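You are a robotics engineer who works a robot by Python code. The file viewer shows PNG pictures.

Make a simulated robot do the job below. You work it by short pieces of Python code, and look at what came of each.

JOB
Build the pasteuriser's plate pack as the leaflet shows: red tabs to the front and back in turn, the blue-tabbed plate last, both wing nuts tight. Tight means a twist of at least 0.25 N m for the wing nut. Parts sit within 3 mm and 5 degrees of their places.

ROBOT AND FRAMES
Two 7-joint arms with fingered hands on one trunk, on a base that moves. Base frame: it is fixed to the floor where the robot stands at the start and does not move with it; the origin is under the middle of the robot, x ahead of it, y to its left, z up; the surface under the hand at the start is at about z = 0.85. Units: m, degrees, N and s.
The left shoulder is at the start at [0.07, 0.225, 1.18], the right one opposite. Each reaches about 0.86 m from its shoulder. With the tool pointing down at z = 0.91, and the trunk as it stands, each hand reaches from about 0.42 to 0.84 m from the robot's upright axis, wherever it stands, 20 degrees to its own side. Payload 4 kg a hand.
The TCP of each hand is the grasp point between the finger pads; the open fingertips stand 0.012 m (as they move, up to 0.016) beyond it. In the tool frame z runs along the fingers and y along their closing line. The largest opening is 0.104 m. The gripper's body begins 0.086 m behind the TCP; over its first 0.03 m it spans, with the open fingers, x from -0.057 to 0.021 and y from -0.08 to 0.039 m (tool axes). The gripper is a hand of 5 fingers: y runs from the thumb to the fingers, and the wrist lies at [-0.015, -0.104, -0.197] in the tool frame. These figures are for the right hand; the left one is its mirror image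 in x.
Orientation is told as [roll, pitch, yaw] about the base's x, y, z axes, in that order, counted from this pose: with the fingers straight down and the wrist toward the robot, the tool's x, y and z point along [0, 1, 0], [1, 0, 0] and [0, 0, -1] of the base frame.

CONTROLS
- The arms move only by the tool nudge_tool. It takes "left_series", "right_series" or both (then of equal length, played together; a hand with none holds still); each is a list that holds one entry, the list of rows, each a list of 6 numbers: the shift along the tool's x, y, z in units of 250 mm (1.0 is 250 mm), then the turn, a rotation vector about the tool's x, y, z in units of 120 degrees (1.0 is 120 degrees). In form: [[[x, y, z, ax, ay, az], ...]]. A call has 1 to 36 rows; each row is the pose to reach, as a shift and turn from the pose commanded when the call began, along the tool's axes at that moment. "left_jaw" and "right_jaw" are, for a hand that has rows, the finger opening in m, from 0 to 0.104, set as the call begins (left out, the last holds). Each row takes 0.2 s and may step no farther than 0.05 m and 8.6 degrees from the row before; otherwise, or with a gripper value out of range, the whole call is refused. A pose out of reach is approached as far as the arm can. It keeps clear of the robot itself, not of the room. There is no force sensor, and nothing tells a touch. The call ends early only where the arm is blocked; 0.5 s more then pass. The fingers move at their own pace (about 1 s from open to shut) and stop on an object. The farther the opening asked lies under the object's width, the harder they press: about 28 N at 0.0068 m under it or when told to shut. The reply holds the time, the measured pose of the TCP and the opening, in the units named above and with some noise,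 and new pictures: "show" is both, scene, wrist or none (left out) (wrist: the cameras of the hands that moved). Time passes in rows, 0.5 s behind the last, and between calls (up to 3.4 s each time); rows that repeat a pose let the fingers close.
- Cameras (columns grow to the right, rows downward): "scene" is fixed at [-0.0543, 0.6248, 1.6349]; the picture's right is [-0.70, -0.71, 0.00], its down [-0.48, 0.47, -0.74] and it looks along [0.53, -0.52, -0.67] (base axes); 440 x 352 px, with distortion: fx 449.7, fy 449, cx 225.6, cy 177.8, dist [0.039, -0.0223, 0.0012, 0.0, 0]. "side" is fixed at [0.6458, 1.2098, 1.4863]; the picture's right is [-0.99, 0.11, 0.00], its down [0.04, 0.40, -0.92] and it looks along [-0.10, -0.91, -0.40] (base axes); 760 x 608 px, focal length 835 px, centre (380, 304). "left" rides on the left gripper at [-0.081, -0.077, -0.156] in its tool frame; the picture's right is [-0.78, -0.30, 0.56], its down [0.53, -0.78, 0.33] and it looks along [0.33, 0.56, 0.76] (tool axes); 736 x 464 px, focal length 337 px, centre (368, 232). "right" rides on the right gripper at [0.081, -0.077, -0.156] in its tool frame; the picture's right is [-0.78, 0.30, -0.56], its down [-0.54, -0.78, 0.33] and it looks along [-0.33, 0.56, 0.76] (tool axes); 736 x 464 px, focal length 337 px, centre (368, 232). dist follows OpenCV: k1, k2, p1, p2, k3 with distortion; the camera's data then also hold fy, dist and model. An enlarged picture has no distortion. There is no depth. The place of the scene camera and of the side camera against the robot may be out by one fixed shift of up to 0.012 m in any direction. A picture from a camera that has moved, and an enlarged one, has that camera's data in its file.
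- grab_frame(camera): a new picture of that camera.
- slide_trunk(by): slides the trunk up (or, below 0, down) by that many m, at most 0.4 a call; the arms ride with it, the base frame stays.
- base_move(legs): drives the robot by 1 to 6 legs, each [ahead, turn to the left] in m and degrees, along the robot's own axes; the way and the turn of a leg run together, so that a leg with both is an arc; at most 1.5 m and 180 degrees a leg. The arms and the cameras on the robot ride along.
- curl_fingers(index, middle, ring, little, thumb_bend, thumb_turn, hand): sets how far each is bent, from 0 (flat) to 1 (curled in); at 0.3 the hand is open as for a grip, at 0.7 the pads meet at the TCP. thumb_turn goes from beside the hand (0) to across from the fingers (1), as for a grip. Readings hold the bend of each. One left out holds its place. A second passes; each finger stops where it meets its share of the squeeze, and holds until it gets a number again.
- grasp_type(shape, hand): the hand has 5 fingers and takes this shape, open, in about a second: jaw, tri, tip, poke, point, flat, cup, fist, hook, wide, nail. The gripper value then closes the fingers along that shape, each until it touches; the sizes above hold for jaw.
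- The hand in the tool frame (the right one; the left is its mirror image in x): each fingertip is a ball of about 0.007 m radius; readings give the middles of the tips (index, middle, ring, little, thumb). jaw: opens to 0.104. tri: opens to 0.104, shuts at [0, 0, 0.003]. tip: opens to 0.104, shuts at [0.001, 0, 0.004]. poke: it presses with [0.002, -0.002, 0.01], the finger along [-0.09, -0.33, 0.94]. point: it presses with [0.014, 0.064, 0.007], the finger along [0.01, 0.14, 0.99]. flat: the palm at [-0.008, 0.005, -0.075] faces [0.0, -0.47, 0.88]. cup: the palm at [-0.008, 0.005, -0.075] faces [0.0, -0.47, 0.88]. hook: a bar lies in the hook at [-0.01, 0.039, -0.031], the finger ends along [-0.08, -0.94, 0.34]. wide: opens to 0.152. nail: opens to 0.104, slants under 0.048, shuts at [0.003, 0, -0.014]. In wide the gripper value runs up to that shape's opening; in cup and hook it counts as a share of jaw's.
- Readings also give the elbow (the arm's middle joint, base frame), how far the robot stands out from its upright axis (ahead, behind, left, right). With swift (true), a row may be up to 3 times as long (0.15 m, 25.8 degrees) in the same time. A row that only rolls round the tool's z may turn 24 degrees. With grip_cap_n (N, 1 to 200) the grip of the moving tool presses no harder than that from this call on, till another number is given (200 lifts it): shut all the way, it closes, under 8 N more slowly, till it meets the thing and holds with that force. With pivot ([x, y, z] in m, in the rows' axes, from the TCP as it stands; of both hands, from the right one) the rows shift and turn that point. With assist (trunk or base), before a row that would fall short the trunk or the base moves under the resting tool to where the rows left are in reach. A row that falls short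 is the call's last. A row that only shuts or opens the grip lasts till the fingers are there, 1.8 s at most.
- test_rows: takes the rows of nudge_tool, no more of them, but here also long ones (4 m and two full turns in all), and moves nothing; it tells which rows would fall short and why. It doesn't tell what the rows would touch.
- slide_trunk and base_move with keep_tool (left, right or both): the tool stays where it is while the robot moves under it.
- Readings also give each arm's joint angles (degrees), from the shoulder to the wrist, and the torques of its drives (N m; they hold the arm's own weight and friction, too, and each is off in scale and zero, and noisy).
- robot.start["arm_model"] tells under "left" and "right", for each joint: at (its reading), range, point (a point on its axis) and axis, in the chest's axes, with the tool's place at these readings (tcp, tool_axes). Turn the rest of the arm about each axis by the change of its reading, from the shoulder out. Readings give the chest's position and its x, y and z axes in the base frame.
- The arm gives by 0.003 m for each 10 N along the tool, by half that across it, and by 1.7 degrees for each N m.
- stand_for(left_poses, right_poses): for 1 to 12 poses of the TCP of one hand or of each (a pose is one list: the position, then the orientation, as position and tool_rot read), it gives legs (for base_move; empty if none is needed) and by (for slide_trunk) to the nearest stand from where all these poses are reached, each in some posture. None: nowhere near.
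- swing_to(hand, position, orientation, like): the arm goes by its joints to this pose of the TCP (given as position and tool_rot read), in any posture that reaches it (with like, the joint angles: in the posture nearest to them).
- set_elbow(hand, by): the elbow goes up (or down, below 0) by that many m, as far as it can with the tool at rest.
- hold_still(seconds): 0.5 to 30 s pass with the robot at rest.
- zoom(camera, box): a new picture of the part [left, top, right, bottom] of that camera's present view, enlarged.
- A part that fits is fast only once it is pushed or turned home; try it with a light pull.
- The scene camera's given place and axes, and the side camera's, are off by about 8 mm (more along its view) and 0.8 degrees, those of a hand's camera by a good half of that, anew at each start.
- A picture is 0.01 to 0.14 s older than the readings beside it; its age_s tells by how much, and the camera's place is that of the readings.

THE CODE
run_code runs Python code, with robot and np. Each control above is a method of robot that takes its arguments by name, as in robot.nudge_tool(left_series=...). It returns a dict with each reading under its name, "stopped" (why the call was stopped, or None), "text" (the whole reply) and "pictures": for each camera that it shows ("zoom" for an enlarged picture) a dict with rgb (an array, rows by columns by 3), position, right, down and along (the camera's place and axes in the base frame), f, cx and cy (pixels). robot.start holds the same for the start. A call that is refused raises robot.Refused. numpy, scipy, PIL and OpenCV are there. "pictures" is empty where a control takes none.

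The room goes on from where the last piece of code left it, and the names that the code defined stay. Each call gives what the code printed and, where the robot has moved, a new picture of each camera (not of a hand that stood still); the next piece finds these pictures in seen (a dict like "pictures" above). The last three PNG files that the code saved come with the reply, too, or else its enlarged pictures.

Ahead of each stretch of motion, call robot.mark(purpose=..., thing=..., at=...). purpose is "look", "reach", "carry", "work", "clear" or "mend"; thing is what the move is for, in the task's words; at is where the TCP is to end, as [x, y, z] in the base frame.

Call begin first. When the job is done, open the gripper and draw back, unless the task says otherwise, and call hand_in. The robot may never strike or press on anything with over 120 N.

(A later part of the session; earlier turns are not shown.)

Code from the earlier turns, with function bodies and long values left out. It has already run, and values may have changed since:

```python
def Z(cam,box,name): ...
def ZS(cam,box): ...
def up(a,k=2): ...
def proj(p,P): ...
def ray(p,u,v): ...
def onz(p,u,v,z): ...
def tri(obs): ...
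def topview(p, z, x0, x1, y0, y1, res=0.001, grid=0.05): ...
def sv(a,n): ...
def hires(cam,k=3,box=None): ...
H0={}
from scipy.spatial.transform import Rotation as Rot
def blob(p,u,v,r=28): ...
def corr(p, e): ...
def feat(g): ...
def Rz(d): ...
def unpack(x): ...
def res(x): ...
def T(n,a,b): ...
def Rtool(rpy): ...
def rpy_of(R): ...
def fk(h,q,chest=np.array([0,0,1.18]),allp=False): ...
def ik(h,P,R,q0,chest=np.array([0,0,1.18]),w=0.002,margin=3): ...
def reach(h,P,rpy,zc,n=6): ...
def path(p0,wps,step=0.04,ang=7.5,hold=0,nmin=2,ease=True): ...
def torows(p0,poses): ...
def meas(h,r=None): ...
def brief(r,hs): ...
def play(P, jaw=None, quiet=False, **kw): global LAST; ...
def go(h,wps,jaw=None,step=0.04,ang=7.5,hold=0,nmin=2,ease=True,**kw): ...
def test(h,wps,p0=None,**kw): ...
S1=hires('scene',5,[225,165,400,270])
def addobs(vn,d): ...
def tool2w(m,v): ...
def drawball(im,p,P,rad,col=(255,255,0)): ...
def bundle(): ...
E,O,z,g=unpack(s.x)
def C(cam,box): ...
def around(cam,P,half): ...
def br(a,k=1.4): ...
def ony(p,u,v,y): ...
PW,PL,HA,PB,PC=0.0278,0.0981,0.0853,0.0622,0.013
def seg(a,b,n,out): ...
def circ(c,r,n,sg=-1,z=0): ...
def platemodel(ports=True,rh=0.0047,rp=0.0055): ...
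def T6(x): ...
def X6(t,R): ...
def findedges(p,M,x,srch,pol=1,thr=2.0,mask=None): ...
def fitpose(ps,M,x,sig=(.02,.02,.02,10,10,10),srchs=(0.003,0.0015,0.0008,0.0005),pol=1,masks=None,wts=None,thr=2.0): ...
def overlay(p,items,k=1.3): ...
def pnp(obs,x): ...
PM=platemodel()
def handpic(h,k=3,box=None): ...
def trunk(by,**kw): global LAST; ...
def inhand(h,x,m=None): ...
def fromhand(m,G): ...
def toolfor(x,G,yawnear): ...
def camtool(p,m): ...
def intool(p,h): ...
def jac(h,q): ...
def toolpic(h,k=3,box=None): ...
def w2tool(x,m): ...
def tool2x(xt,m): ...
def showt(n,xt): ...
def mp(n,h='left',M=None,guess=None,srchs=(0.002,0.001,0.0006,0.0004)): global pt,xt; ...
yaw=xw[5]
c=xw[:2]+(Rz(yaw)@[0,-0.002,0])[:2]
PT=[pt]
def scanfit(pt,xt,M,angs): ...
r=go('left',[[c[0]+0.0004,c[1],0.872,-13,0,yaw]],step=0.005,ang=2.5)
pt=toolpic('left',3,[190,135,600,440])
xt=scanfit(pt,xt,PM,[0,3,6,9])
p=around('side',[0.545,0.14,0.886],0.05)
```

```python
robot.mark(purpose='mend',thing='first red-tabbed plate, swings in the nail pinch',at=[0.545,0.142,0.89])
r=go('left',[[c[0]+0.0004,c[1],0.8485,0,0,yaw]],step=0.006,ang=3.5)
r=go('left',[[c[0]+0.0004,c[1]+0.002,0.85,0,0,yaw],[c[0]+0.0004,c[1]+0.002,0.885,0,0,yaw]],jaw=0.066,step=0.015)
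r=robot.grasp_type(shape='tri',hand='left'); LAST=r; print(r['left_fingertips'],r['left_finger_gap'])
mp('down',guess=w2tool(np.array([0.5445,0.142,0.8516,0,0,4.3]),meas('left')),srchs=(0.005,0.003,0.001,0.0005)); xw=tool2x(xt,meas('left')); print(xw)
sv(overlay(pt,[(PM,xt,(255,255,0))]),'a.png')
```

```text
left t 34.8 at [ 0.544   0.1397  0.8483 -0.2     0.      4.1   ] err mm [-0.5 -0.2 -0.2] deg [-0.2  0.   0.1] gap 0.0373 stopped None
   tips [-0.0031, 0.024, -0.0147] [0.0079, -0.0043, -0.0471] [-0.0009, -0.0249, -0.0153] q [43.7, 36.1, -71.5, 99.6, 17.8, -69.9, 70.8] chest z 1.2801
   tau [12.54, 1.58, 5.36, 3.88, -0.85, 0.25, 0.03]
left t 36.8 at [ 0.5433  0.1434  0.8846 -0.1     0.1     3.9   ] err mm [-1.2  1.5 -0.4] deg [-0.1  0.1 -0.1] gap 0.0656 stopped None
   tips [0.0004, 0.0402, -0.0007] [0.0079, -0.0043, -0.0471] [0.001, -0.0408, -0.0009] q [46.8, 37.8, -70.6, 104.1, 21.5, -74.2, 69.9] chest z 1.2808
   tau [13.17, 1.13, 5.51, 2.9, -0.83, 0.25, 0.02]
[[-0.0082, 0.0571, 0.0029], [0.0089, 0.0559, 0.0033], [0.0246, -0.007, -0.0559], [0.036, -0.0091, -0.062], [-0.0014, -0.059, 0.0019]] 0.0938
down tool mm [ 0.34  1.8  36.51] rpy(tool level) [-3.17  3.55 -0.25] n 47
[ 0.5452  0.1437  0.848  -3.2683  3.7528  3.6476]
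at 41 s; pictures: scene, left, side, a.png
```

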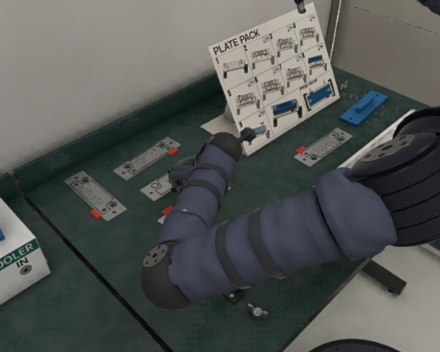

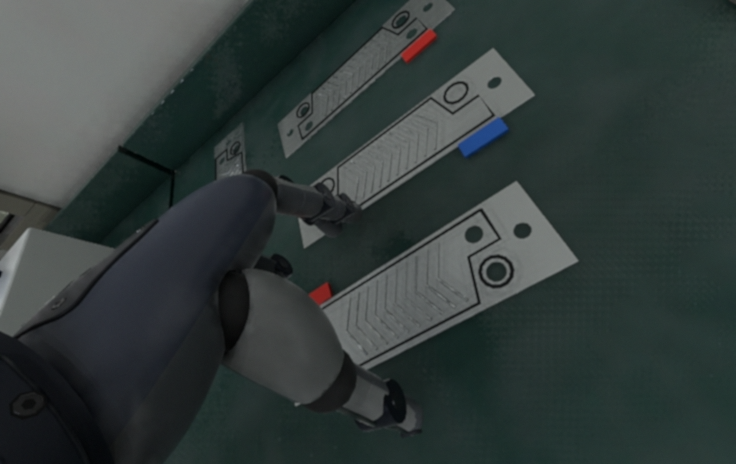

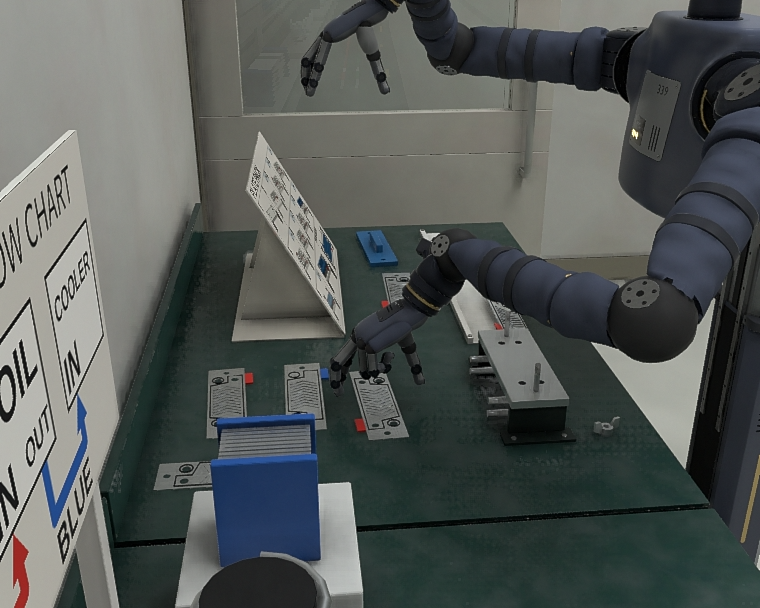

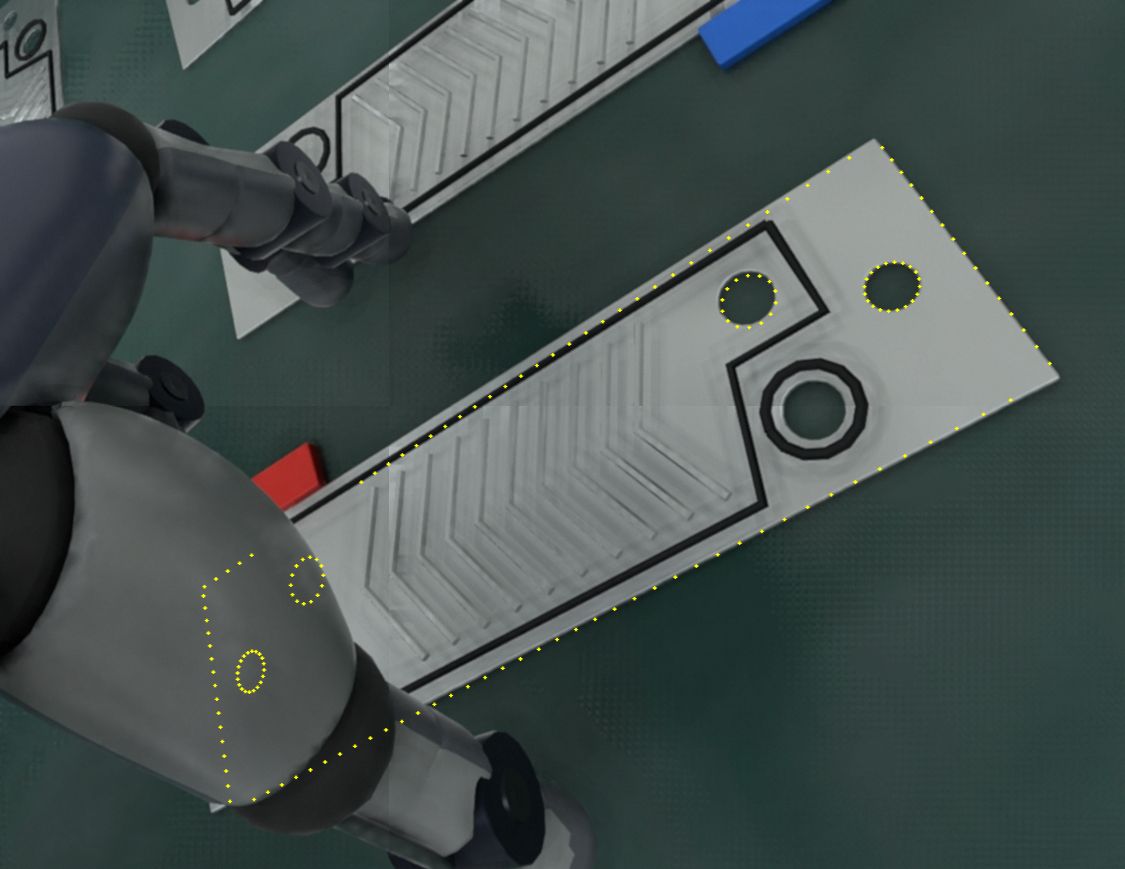

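```python
def multifit(pt,M,g0,offs=((0,0,0),(0,.002,0),(0,-.002,0),(.002,0,0),(-.002,0,0),(0,0,.002),(0,0,-.002)),srchs=(0.002,0.001,0.0006,0.0004),**kw):
    best=None
    for o in offs:
        y=np.array(g0,float); y[:3]+=o; y=fitpose(pt if isinstance(pt,list) else [pt],M,y,srchs=srchs,**kw)
        if best is None or fitpose.n>best[0]: best=(fitpose.n,y)
    fitpose.n=best[0]; return best[1]
xt=multifit(pt,PM,w2tool(np.array([0.5445,0.142,0.8516,0,0,4.3]),meas('left'))); showt('down',xt); xw=tool2x(xt,meas('left')); print(xw)
yaw=xw[5]; c=xw[:2]
robot.mark(purpose='reach',thing='first red-tabbed plate',at=[c[0],c[1],0.858])
r=go('left',[[c[0]+0.0004,c[1],0.870,0,0,yaw]],jaw=0.064,step=0.005,grip_cap_n=200); print(r['left_fingertips'])
pt=toolpic('left'); xt=multifit(pt,PM,w2tool(xw,meas('left'))); showt('above',xt)
p=around('side',[0.545,0.14,0.87],0.05); sv(up(br(p['rgb'][100:500,130:630],1.5),2.5),'b.png')
```

```text
down tool mm [ 0.32  2.   33.08] rpy(tool level) [ 0.15 -0.86  0.19] n 103
[ 0.5455  0.1437  0.8514  0.0554 -0.6564  4.09  ]
left t 43.4 at [ 0.5447  0.144   0.8687 -0.1     0.2     3.9   ] err mm [-1.2  0.3 -1.3] deg [-0.1  0.2 -0.2] gap 0.0634 stopped None
   tips [-0.0084, 0.0388, 0.0041] [0.0091, 0.0396, 0.0041] [0.0004, -0.0388, 0.0035] q [45.6, 37.4, -71.0, 102.2, 20.2, -72.3, 70.0] chest z 1.2808
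   tau [12.85, 1.5, 5.21, 3.4, -0.98, 0.33, 0.04]
[[-0.0084, 0.0388, 0.0041], [0.0091, 0.0396, 0.0041], [0.0253, -0.0064, -0.0555], [0.0375, -0.0085, -0.0622], [0.0004, -0.0388, 0.0035]]
above tool mm [-0.81  1.21 18.61] rpy(tool level) [ 0.03 -0.83  0.14] n 97
at 43 s; pictures: scene, left, side, b.png
```

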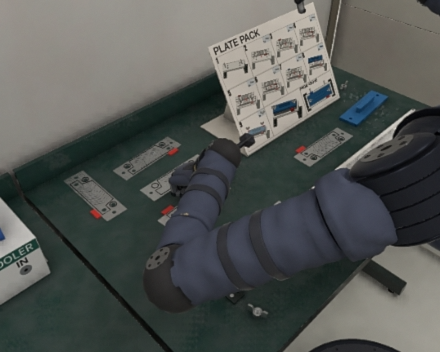

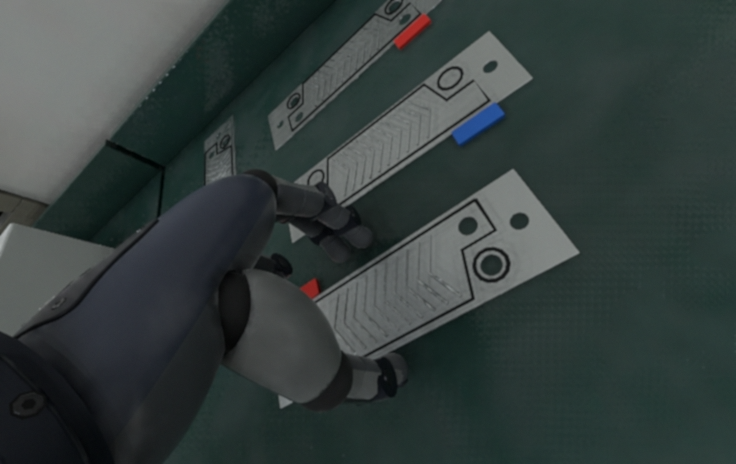

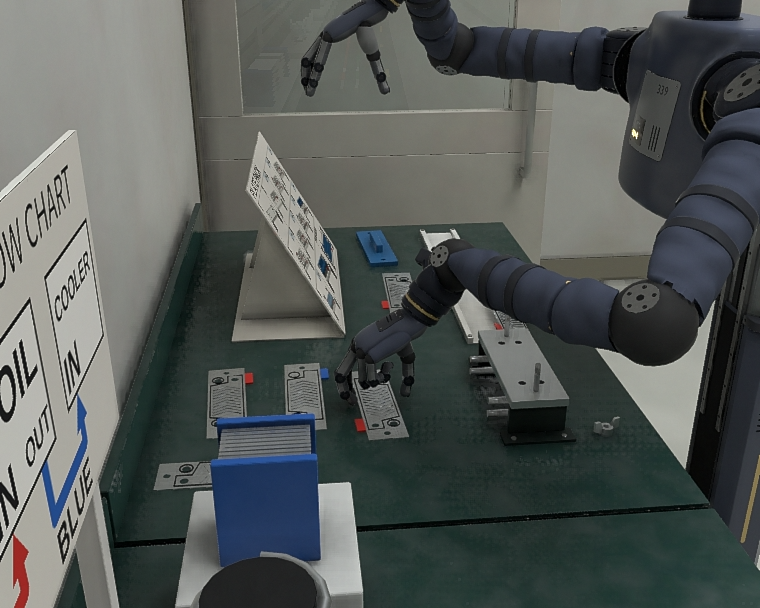

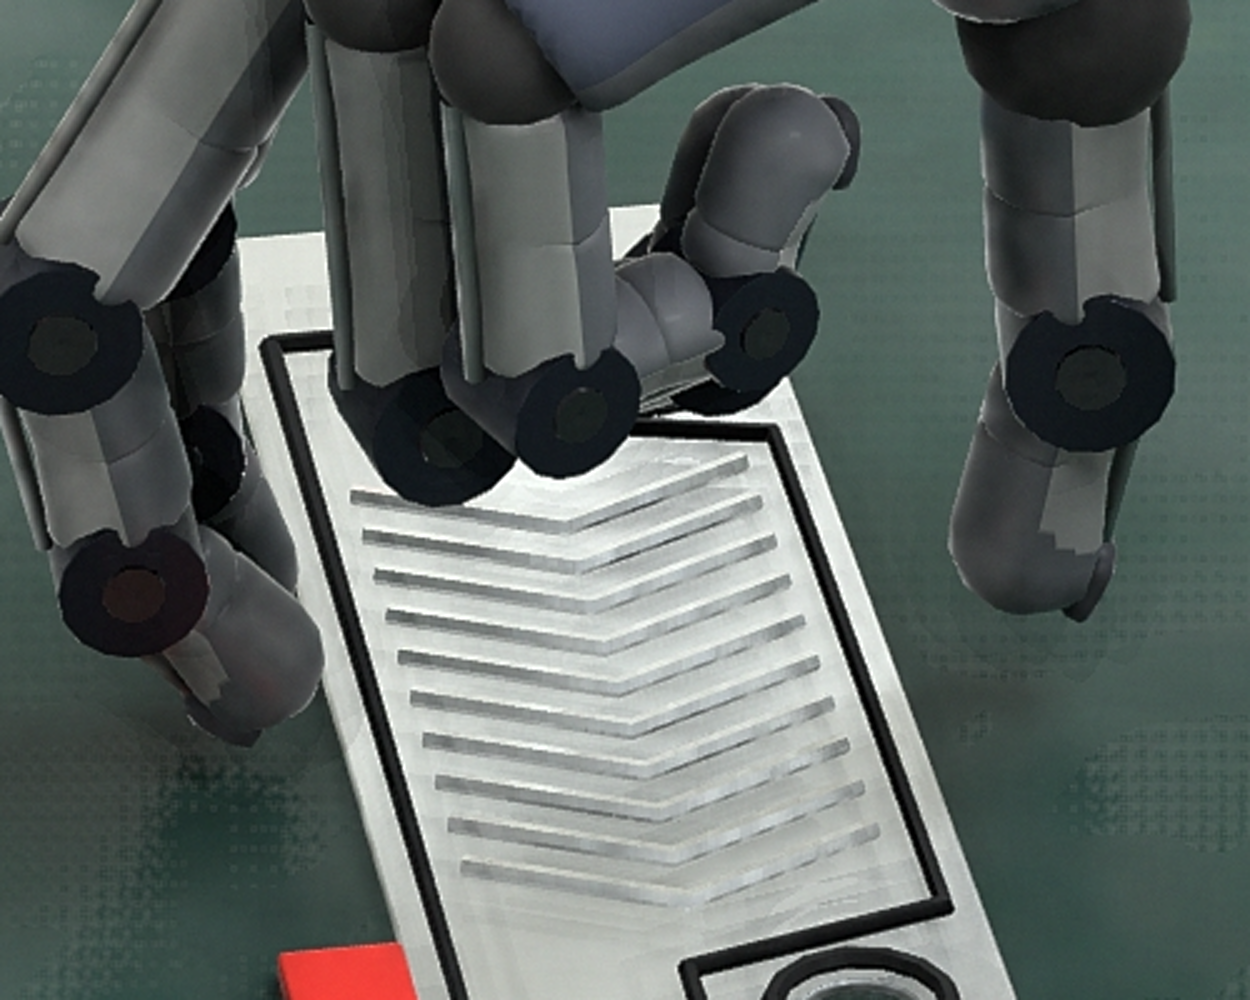

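```python
r=go('left',[[c[0]+0.0008,c[1]-0.0005,0.858,0,0,yaw]],step=0.006)
g0=xt.copy(); g0[2]=0.011; g0[:2]=0; pt=toolpic('left'); xt=multifit(pt,PM,g0); showt('pressed',xt)
r=go('left',[[c[0]+0.0008,c[1]-0.0005,0.858,0,0,yaw]],jaw=0.0,grip_cap_n=5,nmin=1,hold=2); print(r['left_fingertips'])
pt=toolpic('left'); xt=multifit(pt,PM,xt); showt('gripped',xt)
p=around('side',[0.545,0.14,0.86],0.05); sv(up(br(p['rgb'][100:400,130:630],1.7),2.5),'a.png')
r=go('left',[[c[0]+0.0008,c[1]-0.0005,0.872,0,0,yaw]],step=0.005); print(r['left_fingertips'])
pt=toolpic('left'); xt=scanfit(pt,xt,PM,[-6,-3,0,3,6]); showt('lifted',xt)
p=around('side',[0.545,0.14,0.871],0.05); sv(up(br(p['rgb'][100:400,130:630],1.7),2.5),'b.png')
```

```text
left t 44.9 at [ 0.5473  0.1441  0.8618 -0.1    -0.2     4.1   ] err mm [1.  0.9 3.8] deg [-0.1 -0.2  0. ] gap 0.0634 stopped None
   tips [-0.0084, 0.0388, 0.0041] [0.0092, 0.0376, 0.0045] [0.0003, -0.04, 0.0025] q [44.9, 36.8, -71.1, 100.7, 19.2, -71.0, 70.1] chest z 1.2801
   tau [8.76, 1.07, 2.87, 2.44, -0.15, 0.03, 0.03]
pressed tool mm [-0.16 -0.86 10.51] rpy(tool level) [ 0.11 -0.46  0.08] n 103
left t 46.0 at [ 0.548   0.1416  0.8613 -0.3    -0.2     3.9   ] err mm [ 1.7 -1.6  3.3] deg [-0.3 -0.2 -0.2] gap 0.0493 stopped None
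   tips [-0.0085, 0.0294, 0.0042] [0.0087, 0.03, 0.0039] [0.0016, -0.0355, 0.0026] q [44.9, 36.8, -71.1, 100.8, 19.3, -70.8, 70.1] chest z 1.2801
   tau [8.71, 1.73, 2.53, 1.99, -0.18, -0.17, -0.05]
[[-0.0085, 0.0294, 0.0042], [0.0087, 0.03, 0.0039], [0.0253, -0.0064, -0.0555], [0.0375, -0.0085, -0.0622], [0.0016, -0.0355, 0.0026]]
gripped tool mm [ 0.49 -3.04 10.73] rpy(tool level) [ 0.15 -0.26  0.26] n 106
left t 47.5 at [ 0.5476  0.144   0.8705 -0.1     0.2     3.8   ] err mm [ 1.3  0.8 -1.5] deg [-0.1  0.2 -0.3] gap 0.041 stopped None
   tips [-0.0076, 0.0253, 0.003] [0.0088, 0.0274, 0.0041] [0.0006, -0.0295, 0.0037] q [45.5, 37.3, -70.5, 102.1, 20.4, -72.4, 69.5] chest z 1.281
   tau [13.53, 0.74, 5.63, 3.7, -0.96, 0.24, 0.02]
[[-0.0076, 0.0253, 0.003], [0.0088, 0.0274, 0.0041], [0.0252, -0.0062, -0.0637], [0.0365, -0.0062, -0.0688], [0.0006, -0.0295, 0.0037]]
lifted tool mm [-0.23 -3.5  12.81] rpy(tool level) [ 1.69 -1.18 -0.  ] n 77
at 47 s; pictures: scene, left, side, a.png, b.png
```

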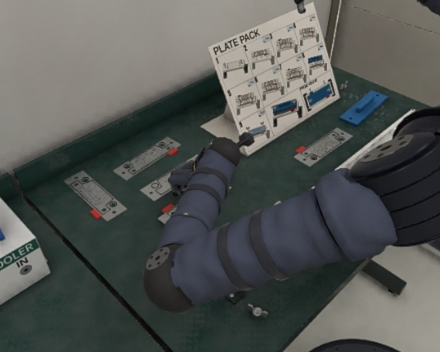

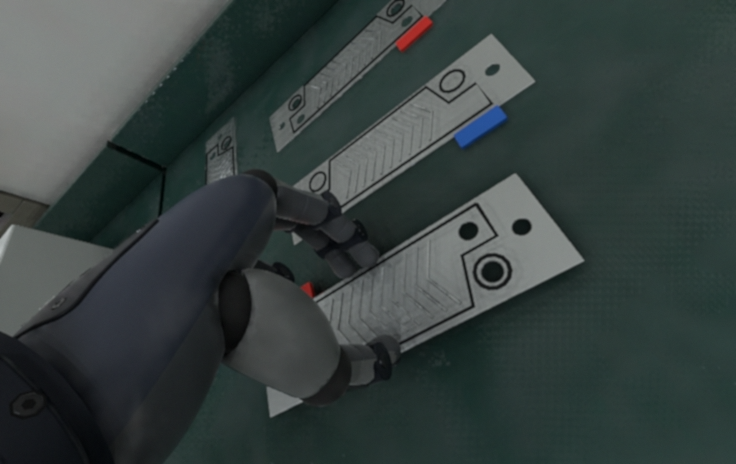

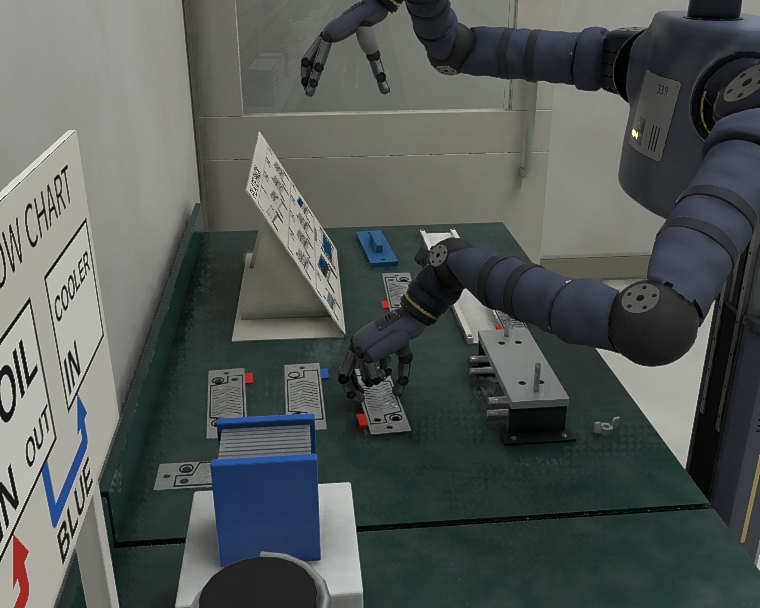

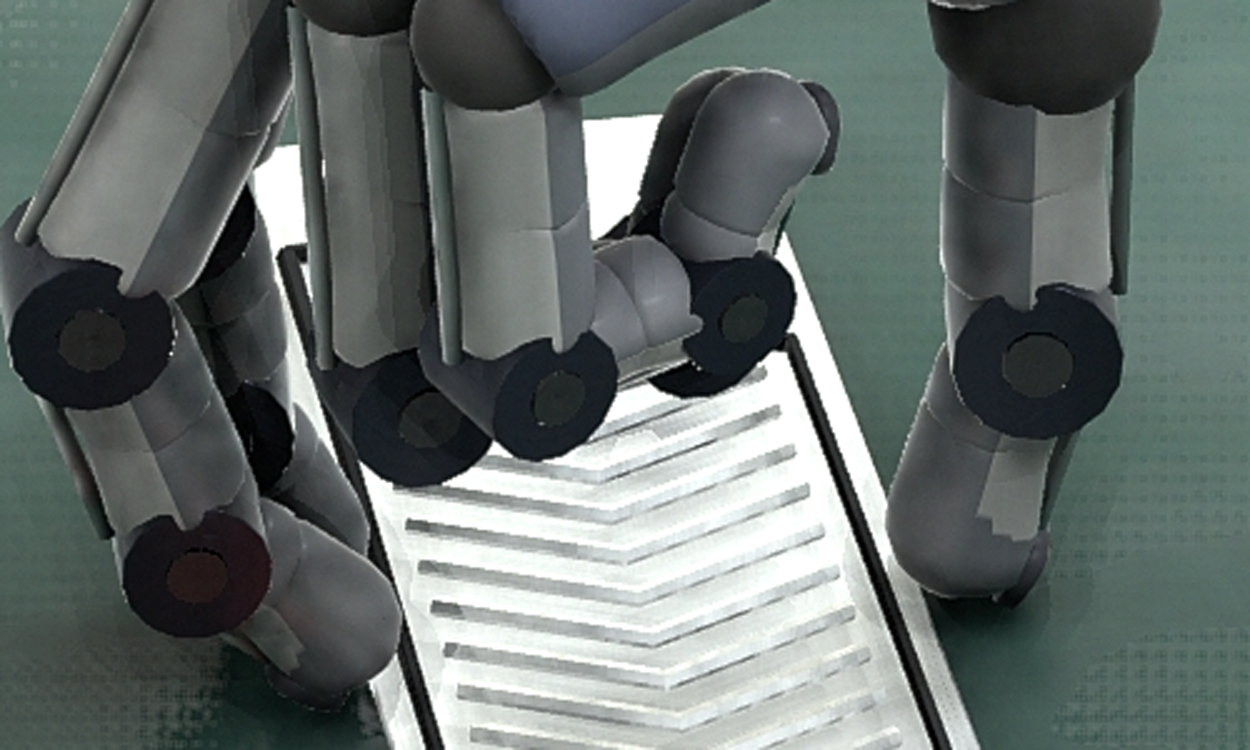

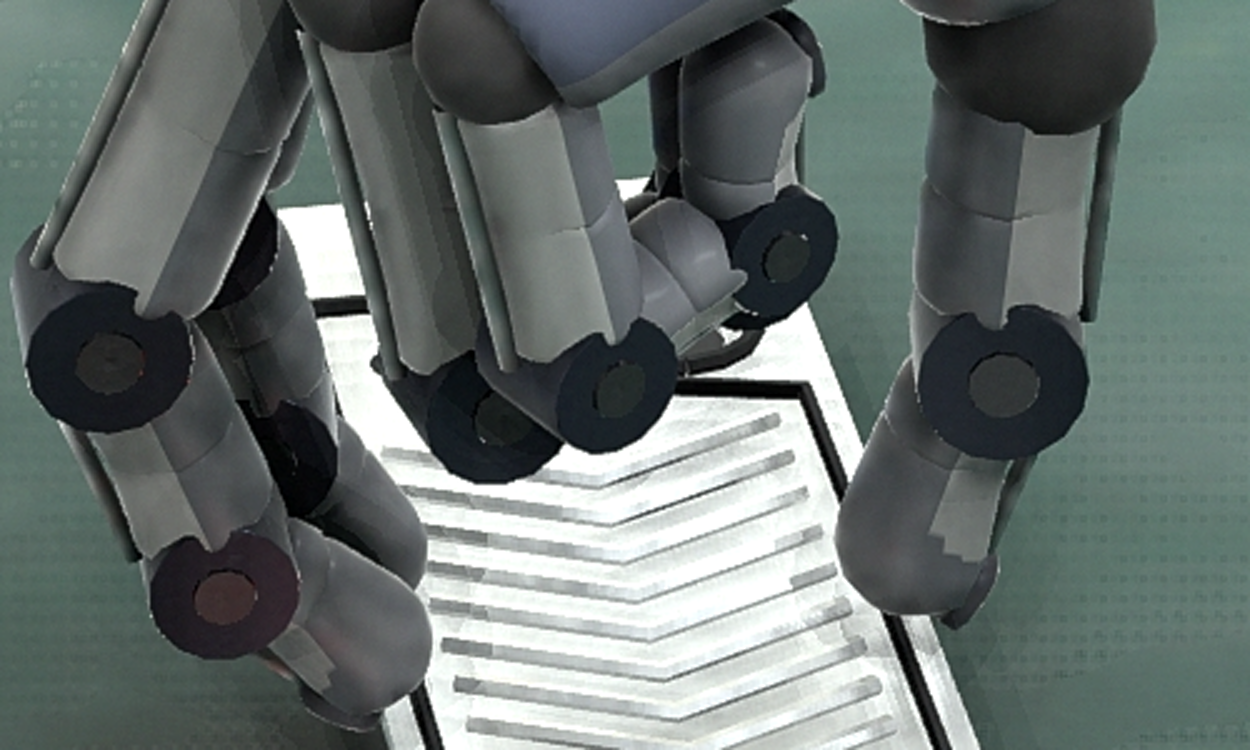

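```python
pt=toolpic('left'); xt=multifit(pt,PM,xt); showt('lifted',xt); sv(overlay(pt,[(PM,xt,(255,255,0))]),'a.png')
r=robot.hold_still(seconds=1.0); LAST=r; print(r['time'],r['left_finger_gap'],r['left_fingertips'])
pt=toolpic('left'); xt=multifit(pt,PM,xt); showt('hold',xt)
p=around('side',[0.545,0.14,0.871],0.05); sv(up(br(p['rgb'][250:450,200:560],1.7),3.5),'b.png')
```

```text
lifted tool mm [-0.24 -3.5  12.83] rpy(tool level) [ 1.72 -1.24  0.01] n 78
48.5 0.041 [[-0.0076, 0.0253, 0.003], [0.0088, 0.0274, 0.0041], [0.0246, -0.0048, -0.0645], [0.0365, -0.0062, -0.0688], [0.0006, -0.0295, 0.0037]]
hold tool mm [-0.24 -3.5  12.83] rpy(tool level) [ 1.72 -1.23  0.  ] n 78
at 48 s; pictures: scene, side, a.png, b.png
```

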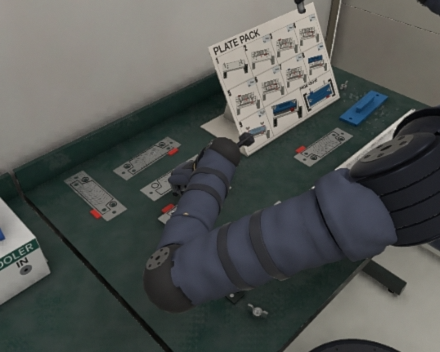

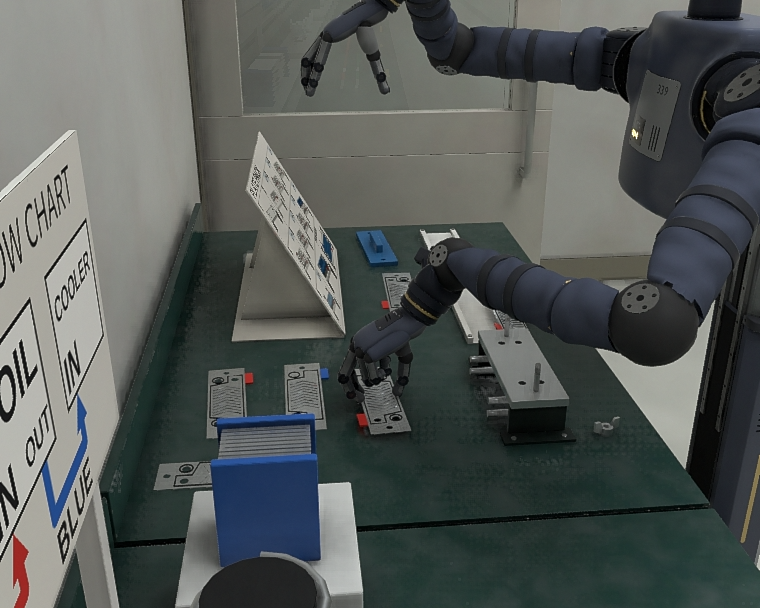

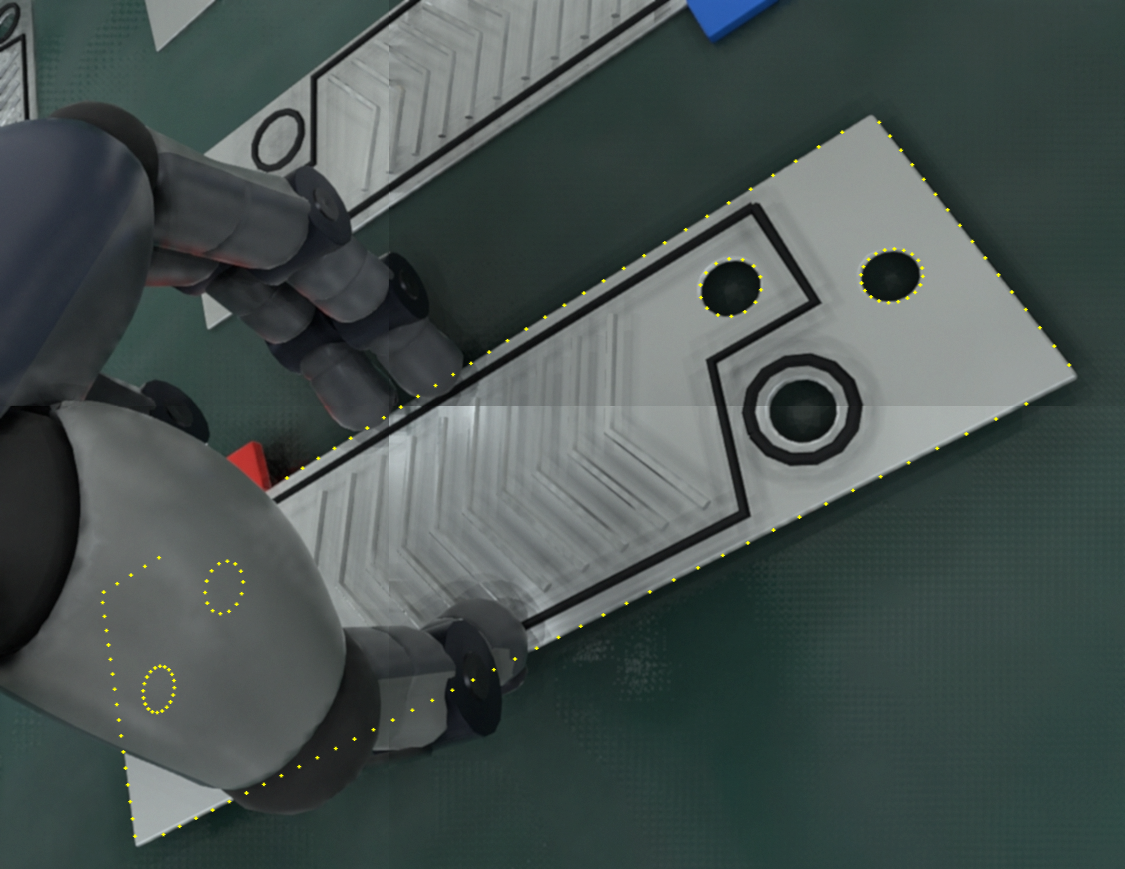

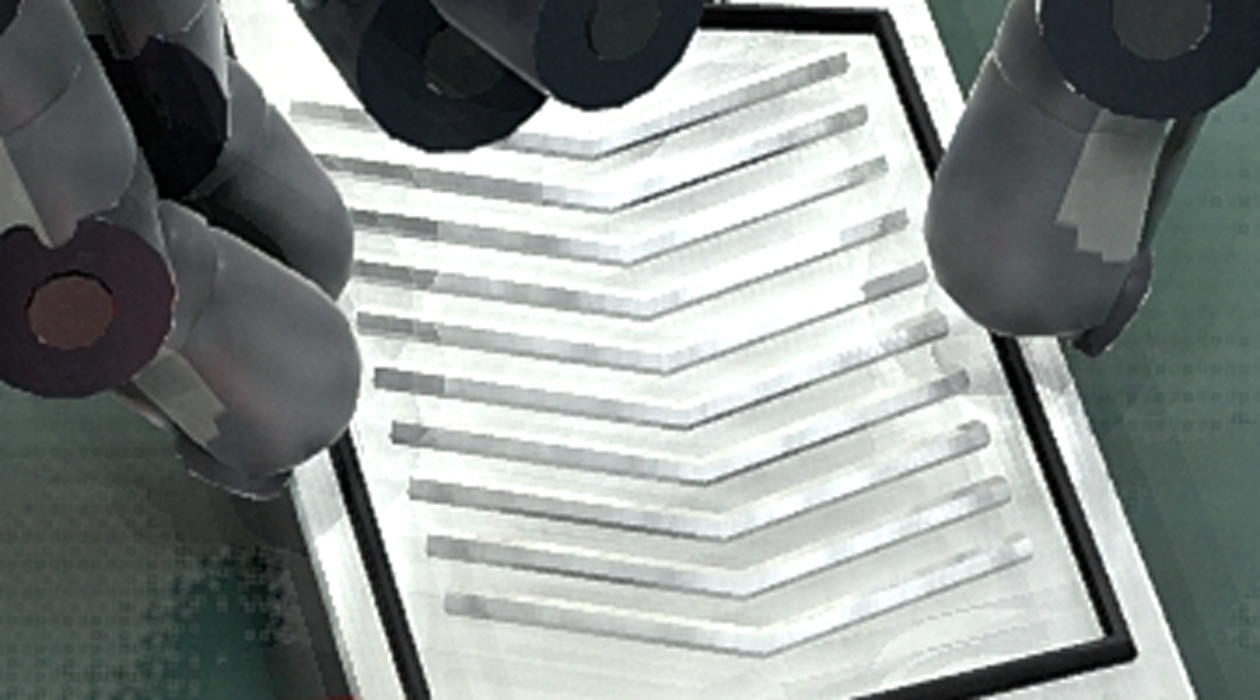

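```python
def framemodel(w=0.040,l=0.110,edges=True):
    M=[]
    for a in(1,-1):
        for b in(1,-1): M+=circ((a*PC,b*PB),0.0055,18)
    if edges: M+=seg((w,-l,0),(w,l,0),30,(1,0,0))+seg((-w,-l,0),(-w,l,0),30,(-1,0,0))+seg((-w,l,0),(w,l,0),12,(0,1,0))+seg((-w,-l,0),(w,-l,0),12,(0,-1,0))
    return [np.array(a) for a in zip(*M)]
FM=framemodel(edges=False)
sd=corr(H0['side'],E['side']); sc=corr(S1,E['scene']); sc0=corr(H0['scene'],E['scene'])
xf=fitpose([sd,sc],FM,[0.336,0.147,0.9097,0,0,0],sig=(.01,.01,.01,.01,.01,3),srchs=(0.004,0.002,0.001,0.0005)); print(xf,fitpose.n,fitpose.sd)
t,R=T6(xf)
for n,uv in dict(cBL=(1114,574),cFL=(1287,566),cFR=(1164,357),cBR=(1015,363),studL=(1188,541),studR=(1100,377)).items(): print(n,R.T@(onz(sd,*uv,xf[2])-t))
print(tri([(sc0,985,527),(sd,1104,306)]))
def studs(xf,z,r=0.004): 
    M=circ((0,HA),r,16,1,z)+circ((0,-HA),r,16,1,z); return [np.array(a) for a in zip(*M)]
p=around('side',[0.335,0.147,0.93],0.05)
sv(up(overlay(p,[(framemodel(),xf,(255,255,0)),(studs(xf,0),xf,(0,255,255)),(studs(xf,0.042,0.0028),xf,(255,0,0))],1.1),1.7),'a.png')
G=(T6(xt)[0],T6(xt)[1])
tg=toolfor([xf[0],xf[1],0.968,0,0,180+xf[5]],G,-180); print(tg)
WP=[[0.546,0.144,0.895,0,0,-3],[0.505,0.146,0.96,0,0,-65],[0.42,0.147,0.985,tg[3]/2,0,-128],tg]
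t=test('left',WP,ang=5.8,step=0.02)
```

```text
[ 0.3362  0.1476  0.9094  0.003   0.0001 -0.0955] 56 [0.     0.0001 0.0001 0.0093 0.01   0.0335]
cBL [ 0.0401  0.1096 -0.    ]
cFL [-0.039   0.1105 -0.    ]
cFR [-0.0402 -0.1068  0.    ]
cBR [ 0.0396 -0.1076  0.    ]
studL [-0.0007  0.0841 -0.    ]
studR [-0.0009 -0.0867  0.    ]
(array([0.336 , 0.0626, 0.9507]), [array([-0. , -0.2]), array([0.2, 0.2])])
[   0.3324    0.147     0.9807   -1.722     1.2336 -180.1352]
34 every row is in reach
left fingertips at the last pose, as now bent (base frame): [[0.307, 0.155, 0.977], [0.305, 0.138, 0.975], [0.335, 0.12, 1.044], [0.336, 0.108, 1.048], [0.361, 0.147, 0.978]]
at 48 s; pictures: scene, side, a.png
```

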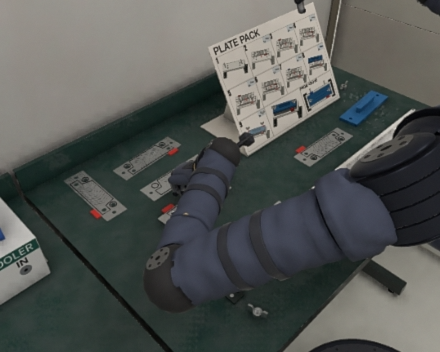

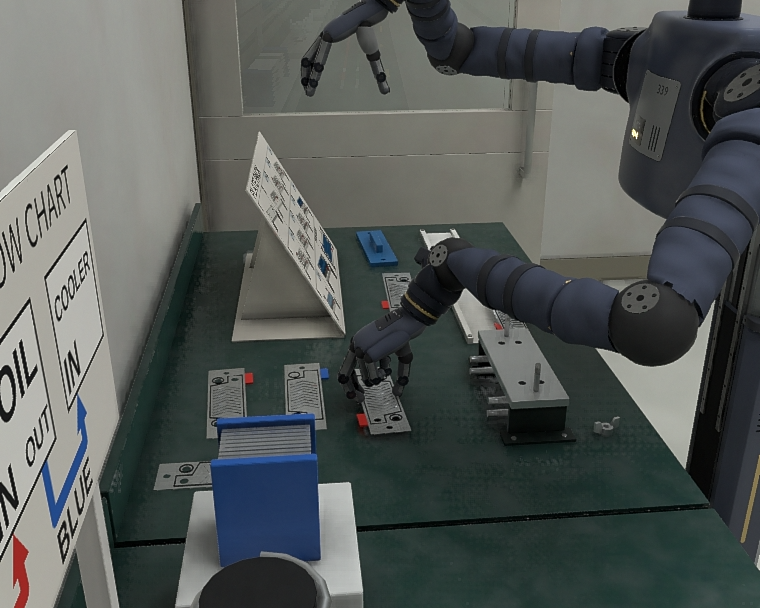

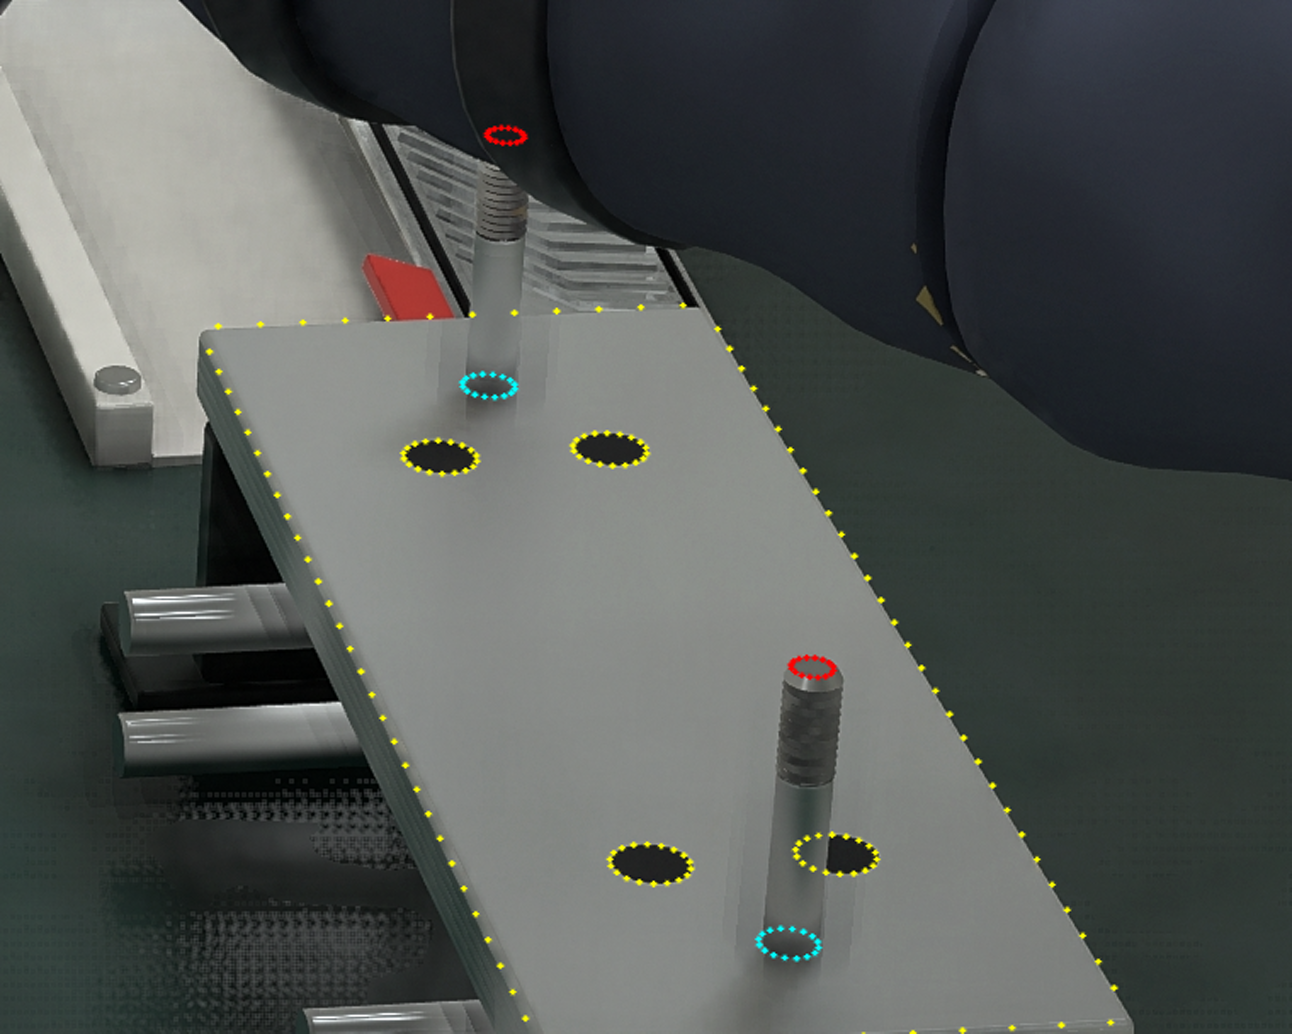

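```python
XF=xf.copy()
robot.mark(purpose='carry',thing='first red-tabbed plate, tab to the front',at=[0.333,0.147,0.924])
r=go('left',WP,ang=5.8,step=0.02)
pt=toolpic('left',3,[225,100,736,464]); xt0=xt.copy(); xt=multifit(pt,PM,xt); showt('over',xt)
ft=w2tool(XF,meas('left'))
sv(overlay(pt,[(PM,xt,(255,255,0)),(framemodel(),ft,(0,255,255)),(studs(XF,0.0415,0.0028),ft,(255,0,0))],1.2),'a.png')
```

```text
left t 55.5 at [  0.3319   0.1475   0.9805  -1.7      1.1    179.6   ] err mm [-0.5  0.5 -0.2] deg [ 0.  -0.1 -0.3] gap 0.0 stopped None
   tips [-0.0088, 0.0029, 0.0035] [0.0095, 0.0029, 0.004] [0.0004, -0.0055, 0.0025] q [67.1, 38.7, -81.2, 112.6, 105.8, -102.8, -103.0] chest z 1.2805
   tau [12.82, -0.63, 5.27, 1.21, 0.36, -0.28, -0.01]
over tool mm [-0.21 -4.31  8.3 ] rpy(tool level) [-1.39  8.19 -0.66] n 20
at 56 s; pictures: scene, left, side, a.png
```

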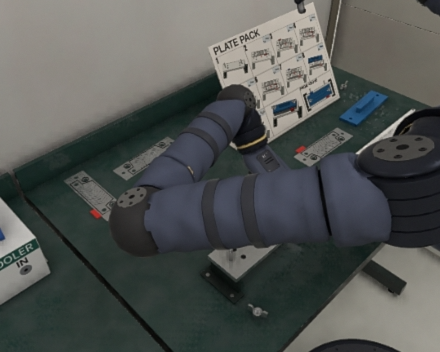

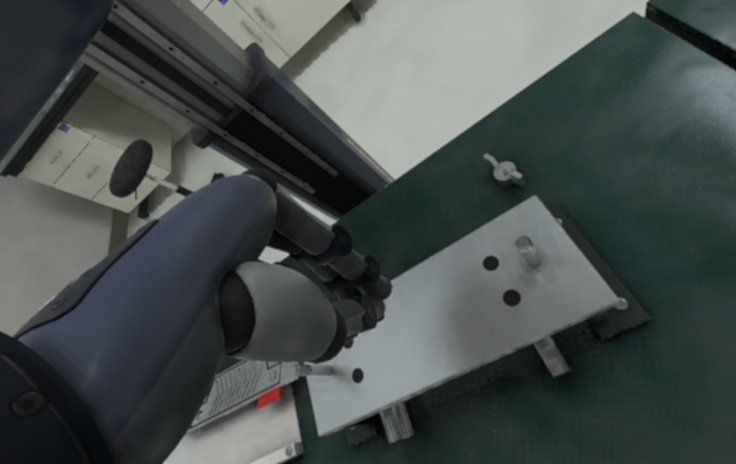

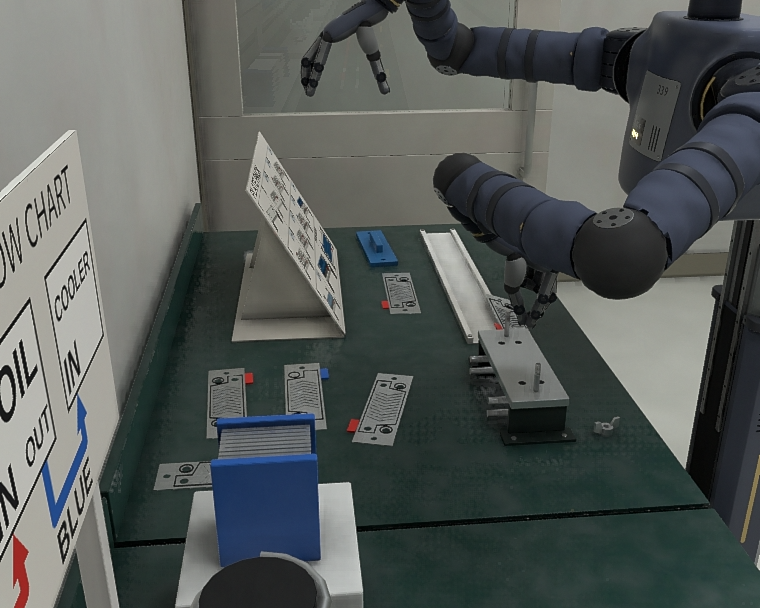

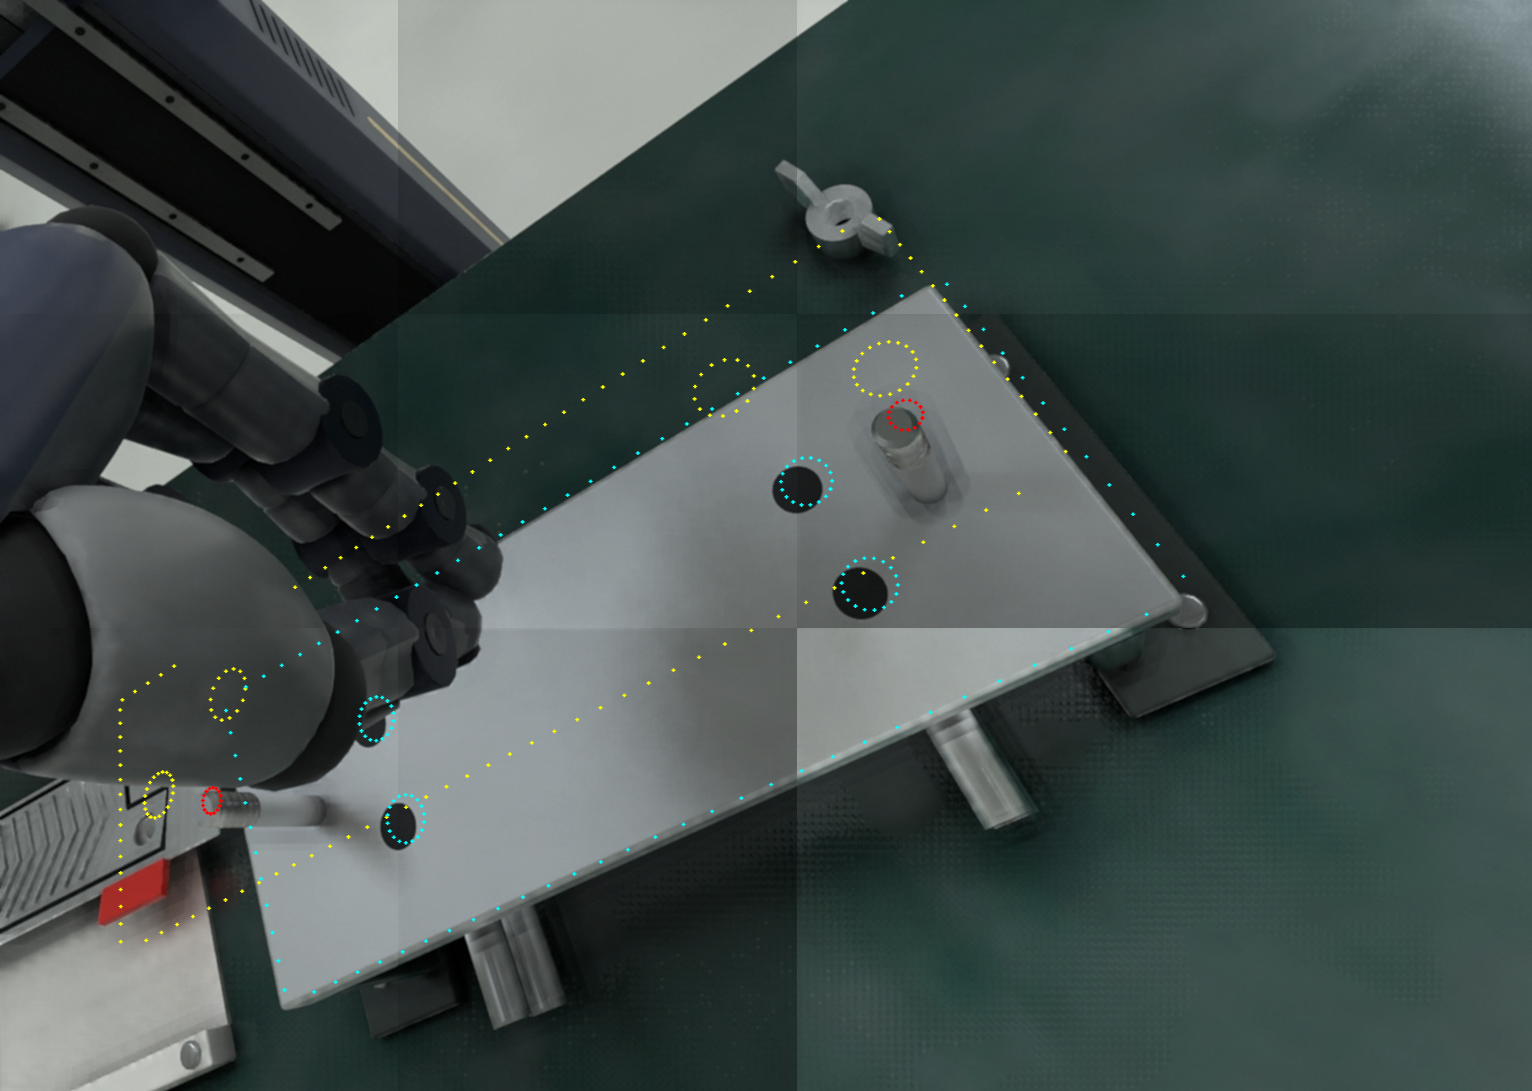

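```python
FM2=framemodel(0.0395,0.109)
ft=multifit(pt,FM,w2tool(XF,meas('left')),srchs=(0.003,0.0015,0.0008,0.0004),sig=(.01,.01,.01,.3,.3,3)); print('frame in reading coordinates',tool2x(ft,meas('left')),fitpose.n)
XFL180=tool2x(ft,meas('left')); PF180=pt; MF180=meas('left')
sv(overlay(pt,[(FM2,ft,(0,255,255)),(studs(XF,0.0415,0.0028),ft,(255,0,0))],1.2),'a.png')
ps=around('side',[0.54,0.145,0.85],0.05)
ps0=corr(seen['side'],E['side'])
a,b=onz(ps0,370,437,0.8503),onz(ps0,395,379,0.8503); print(a,b)
xA=multifit(ps,PM,[*(a+b)[:2]/2,0.8503,0,0,-14],srchs=(0.004,0.002,0.001,0.0005),sig=(.01,.01,1e-5,1e-3,1e-3,5)); print(xA,fitpose.n)
sv(overlay(ps,[(PM,xA,(255,255,0))]),'b.png')
NL=intool(ZS('left',[445,130,568,208]),'left'); sv(up(br(NL['rgb']),1.5),'c.png')
```

```text
frame in reading coordinates [ 0.3368  0.1449  0.9093 -0.2472  0.0865 -0.0847] 33
[0.5651 0.2336 0.8503] [0.5118 0.0751 0.8503]
[  0.5369   0.1591   0.8523   0.0003  -0.     -16.0791] 150
at 56 s; pictures: a.png, b.png, c.png
```

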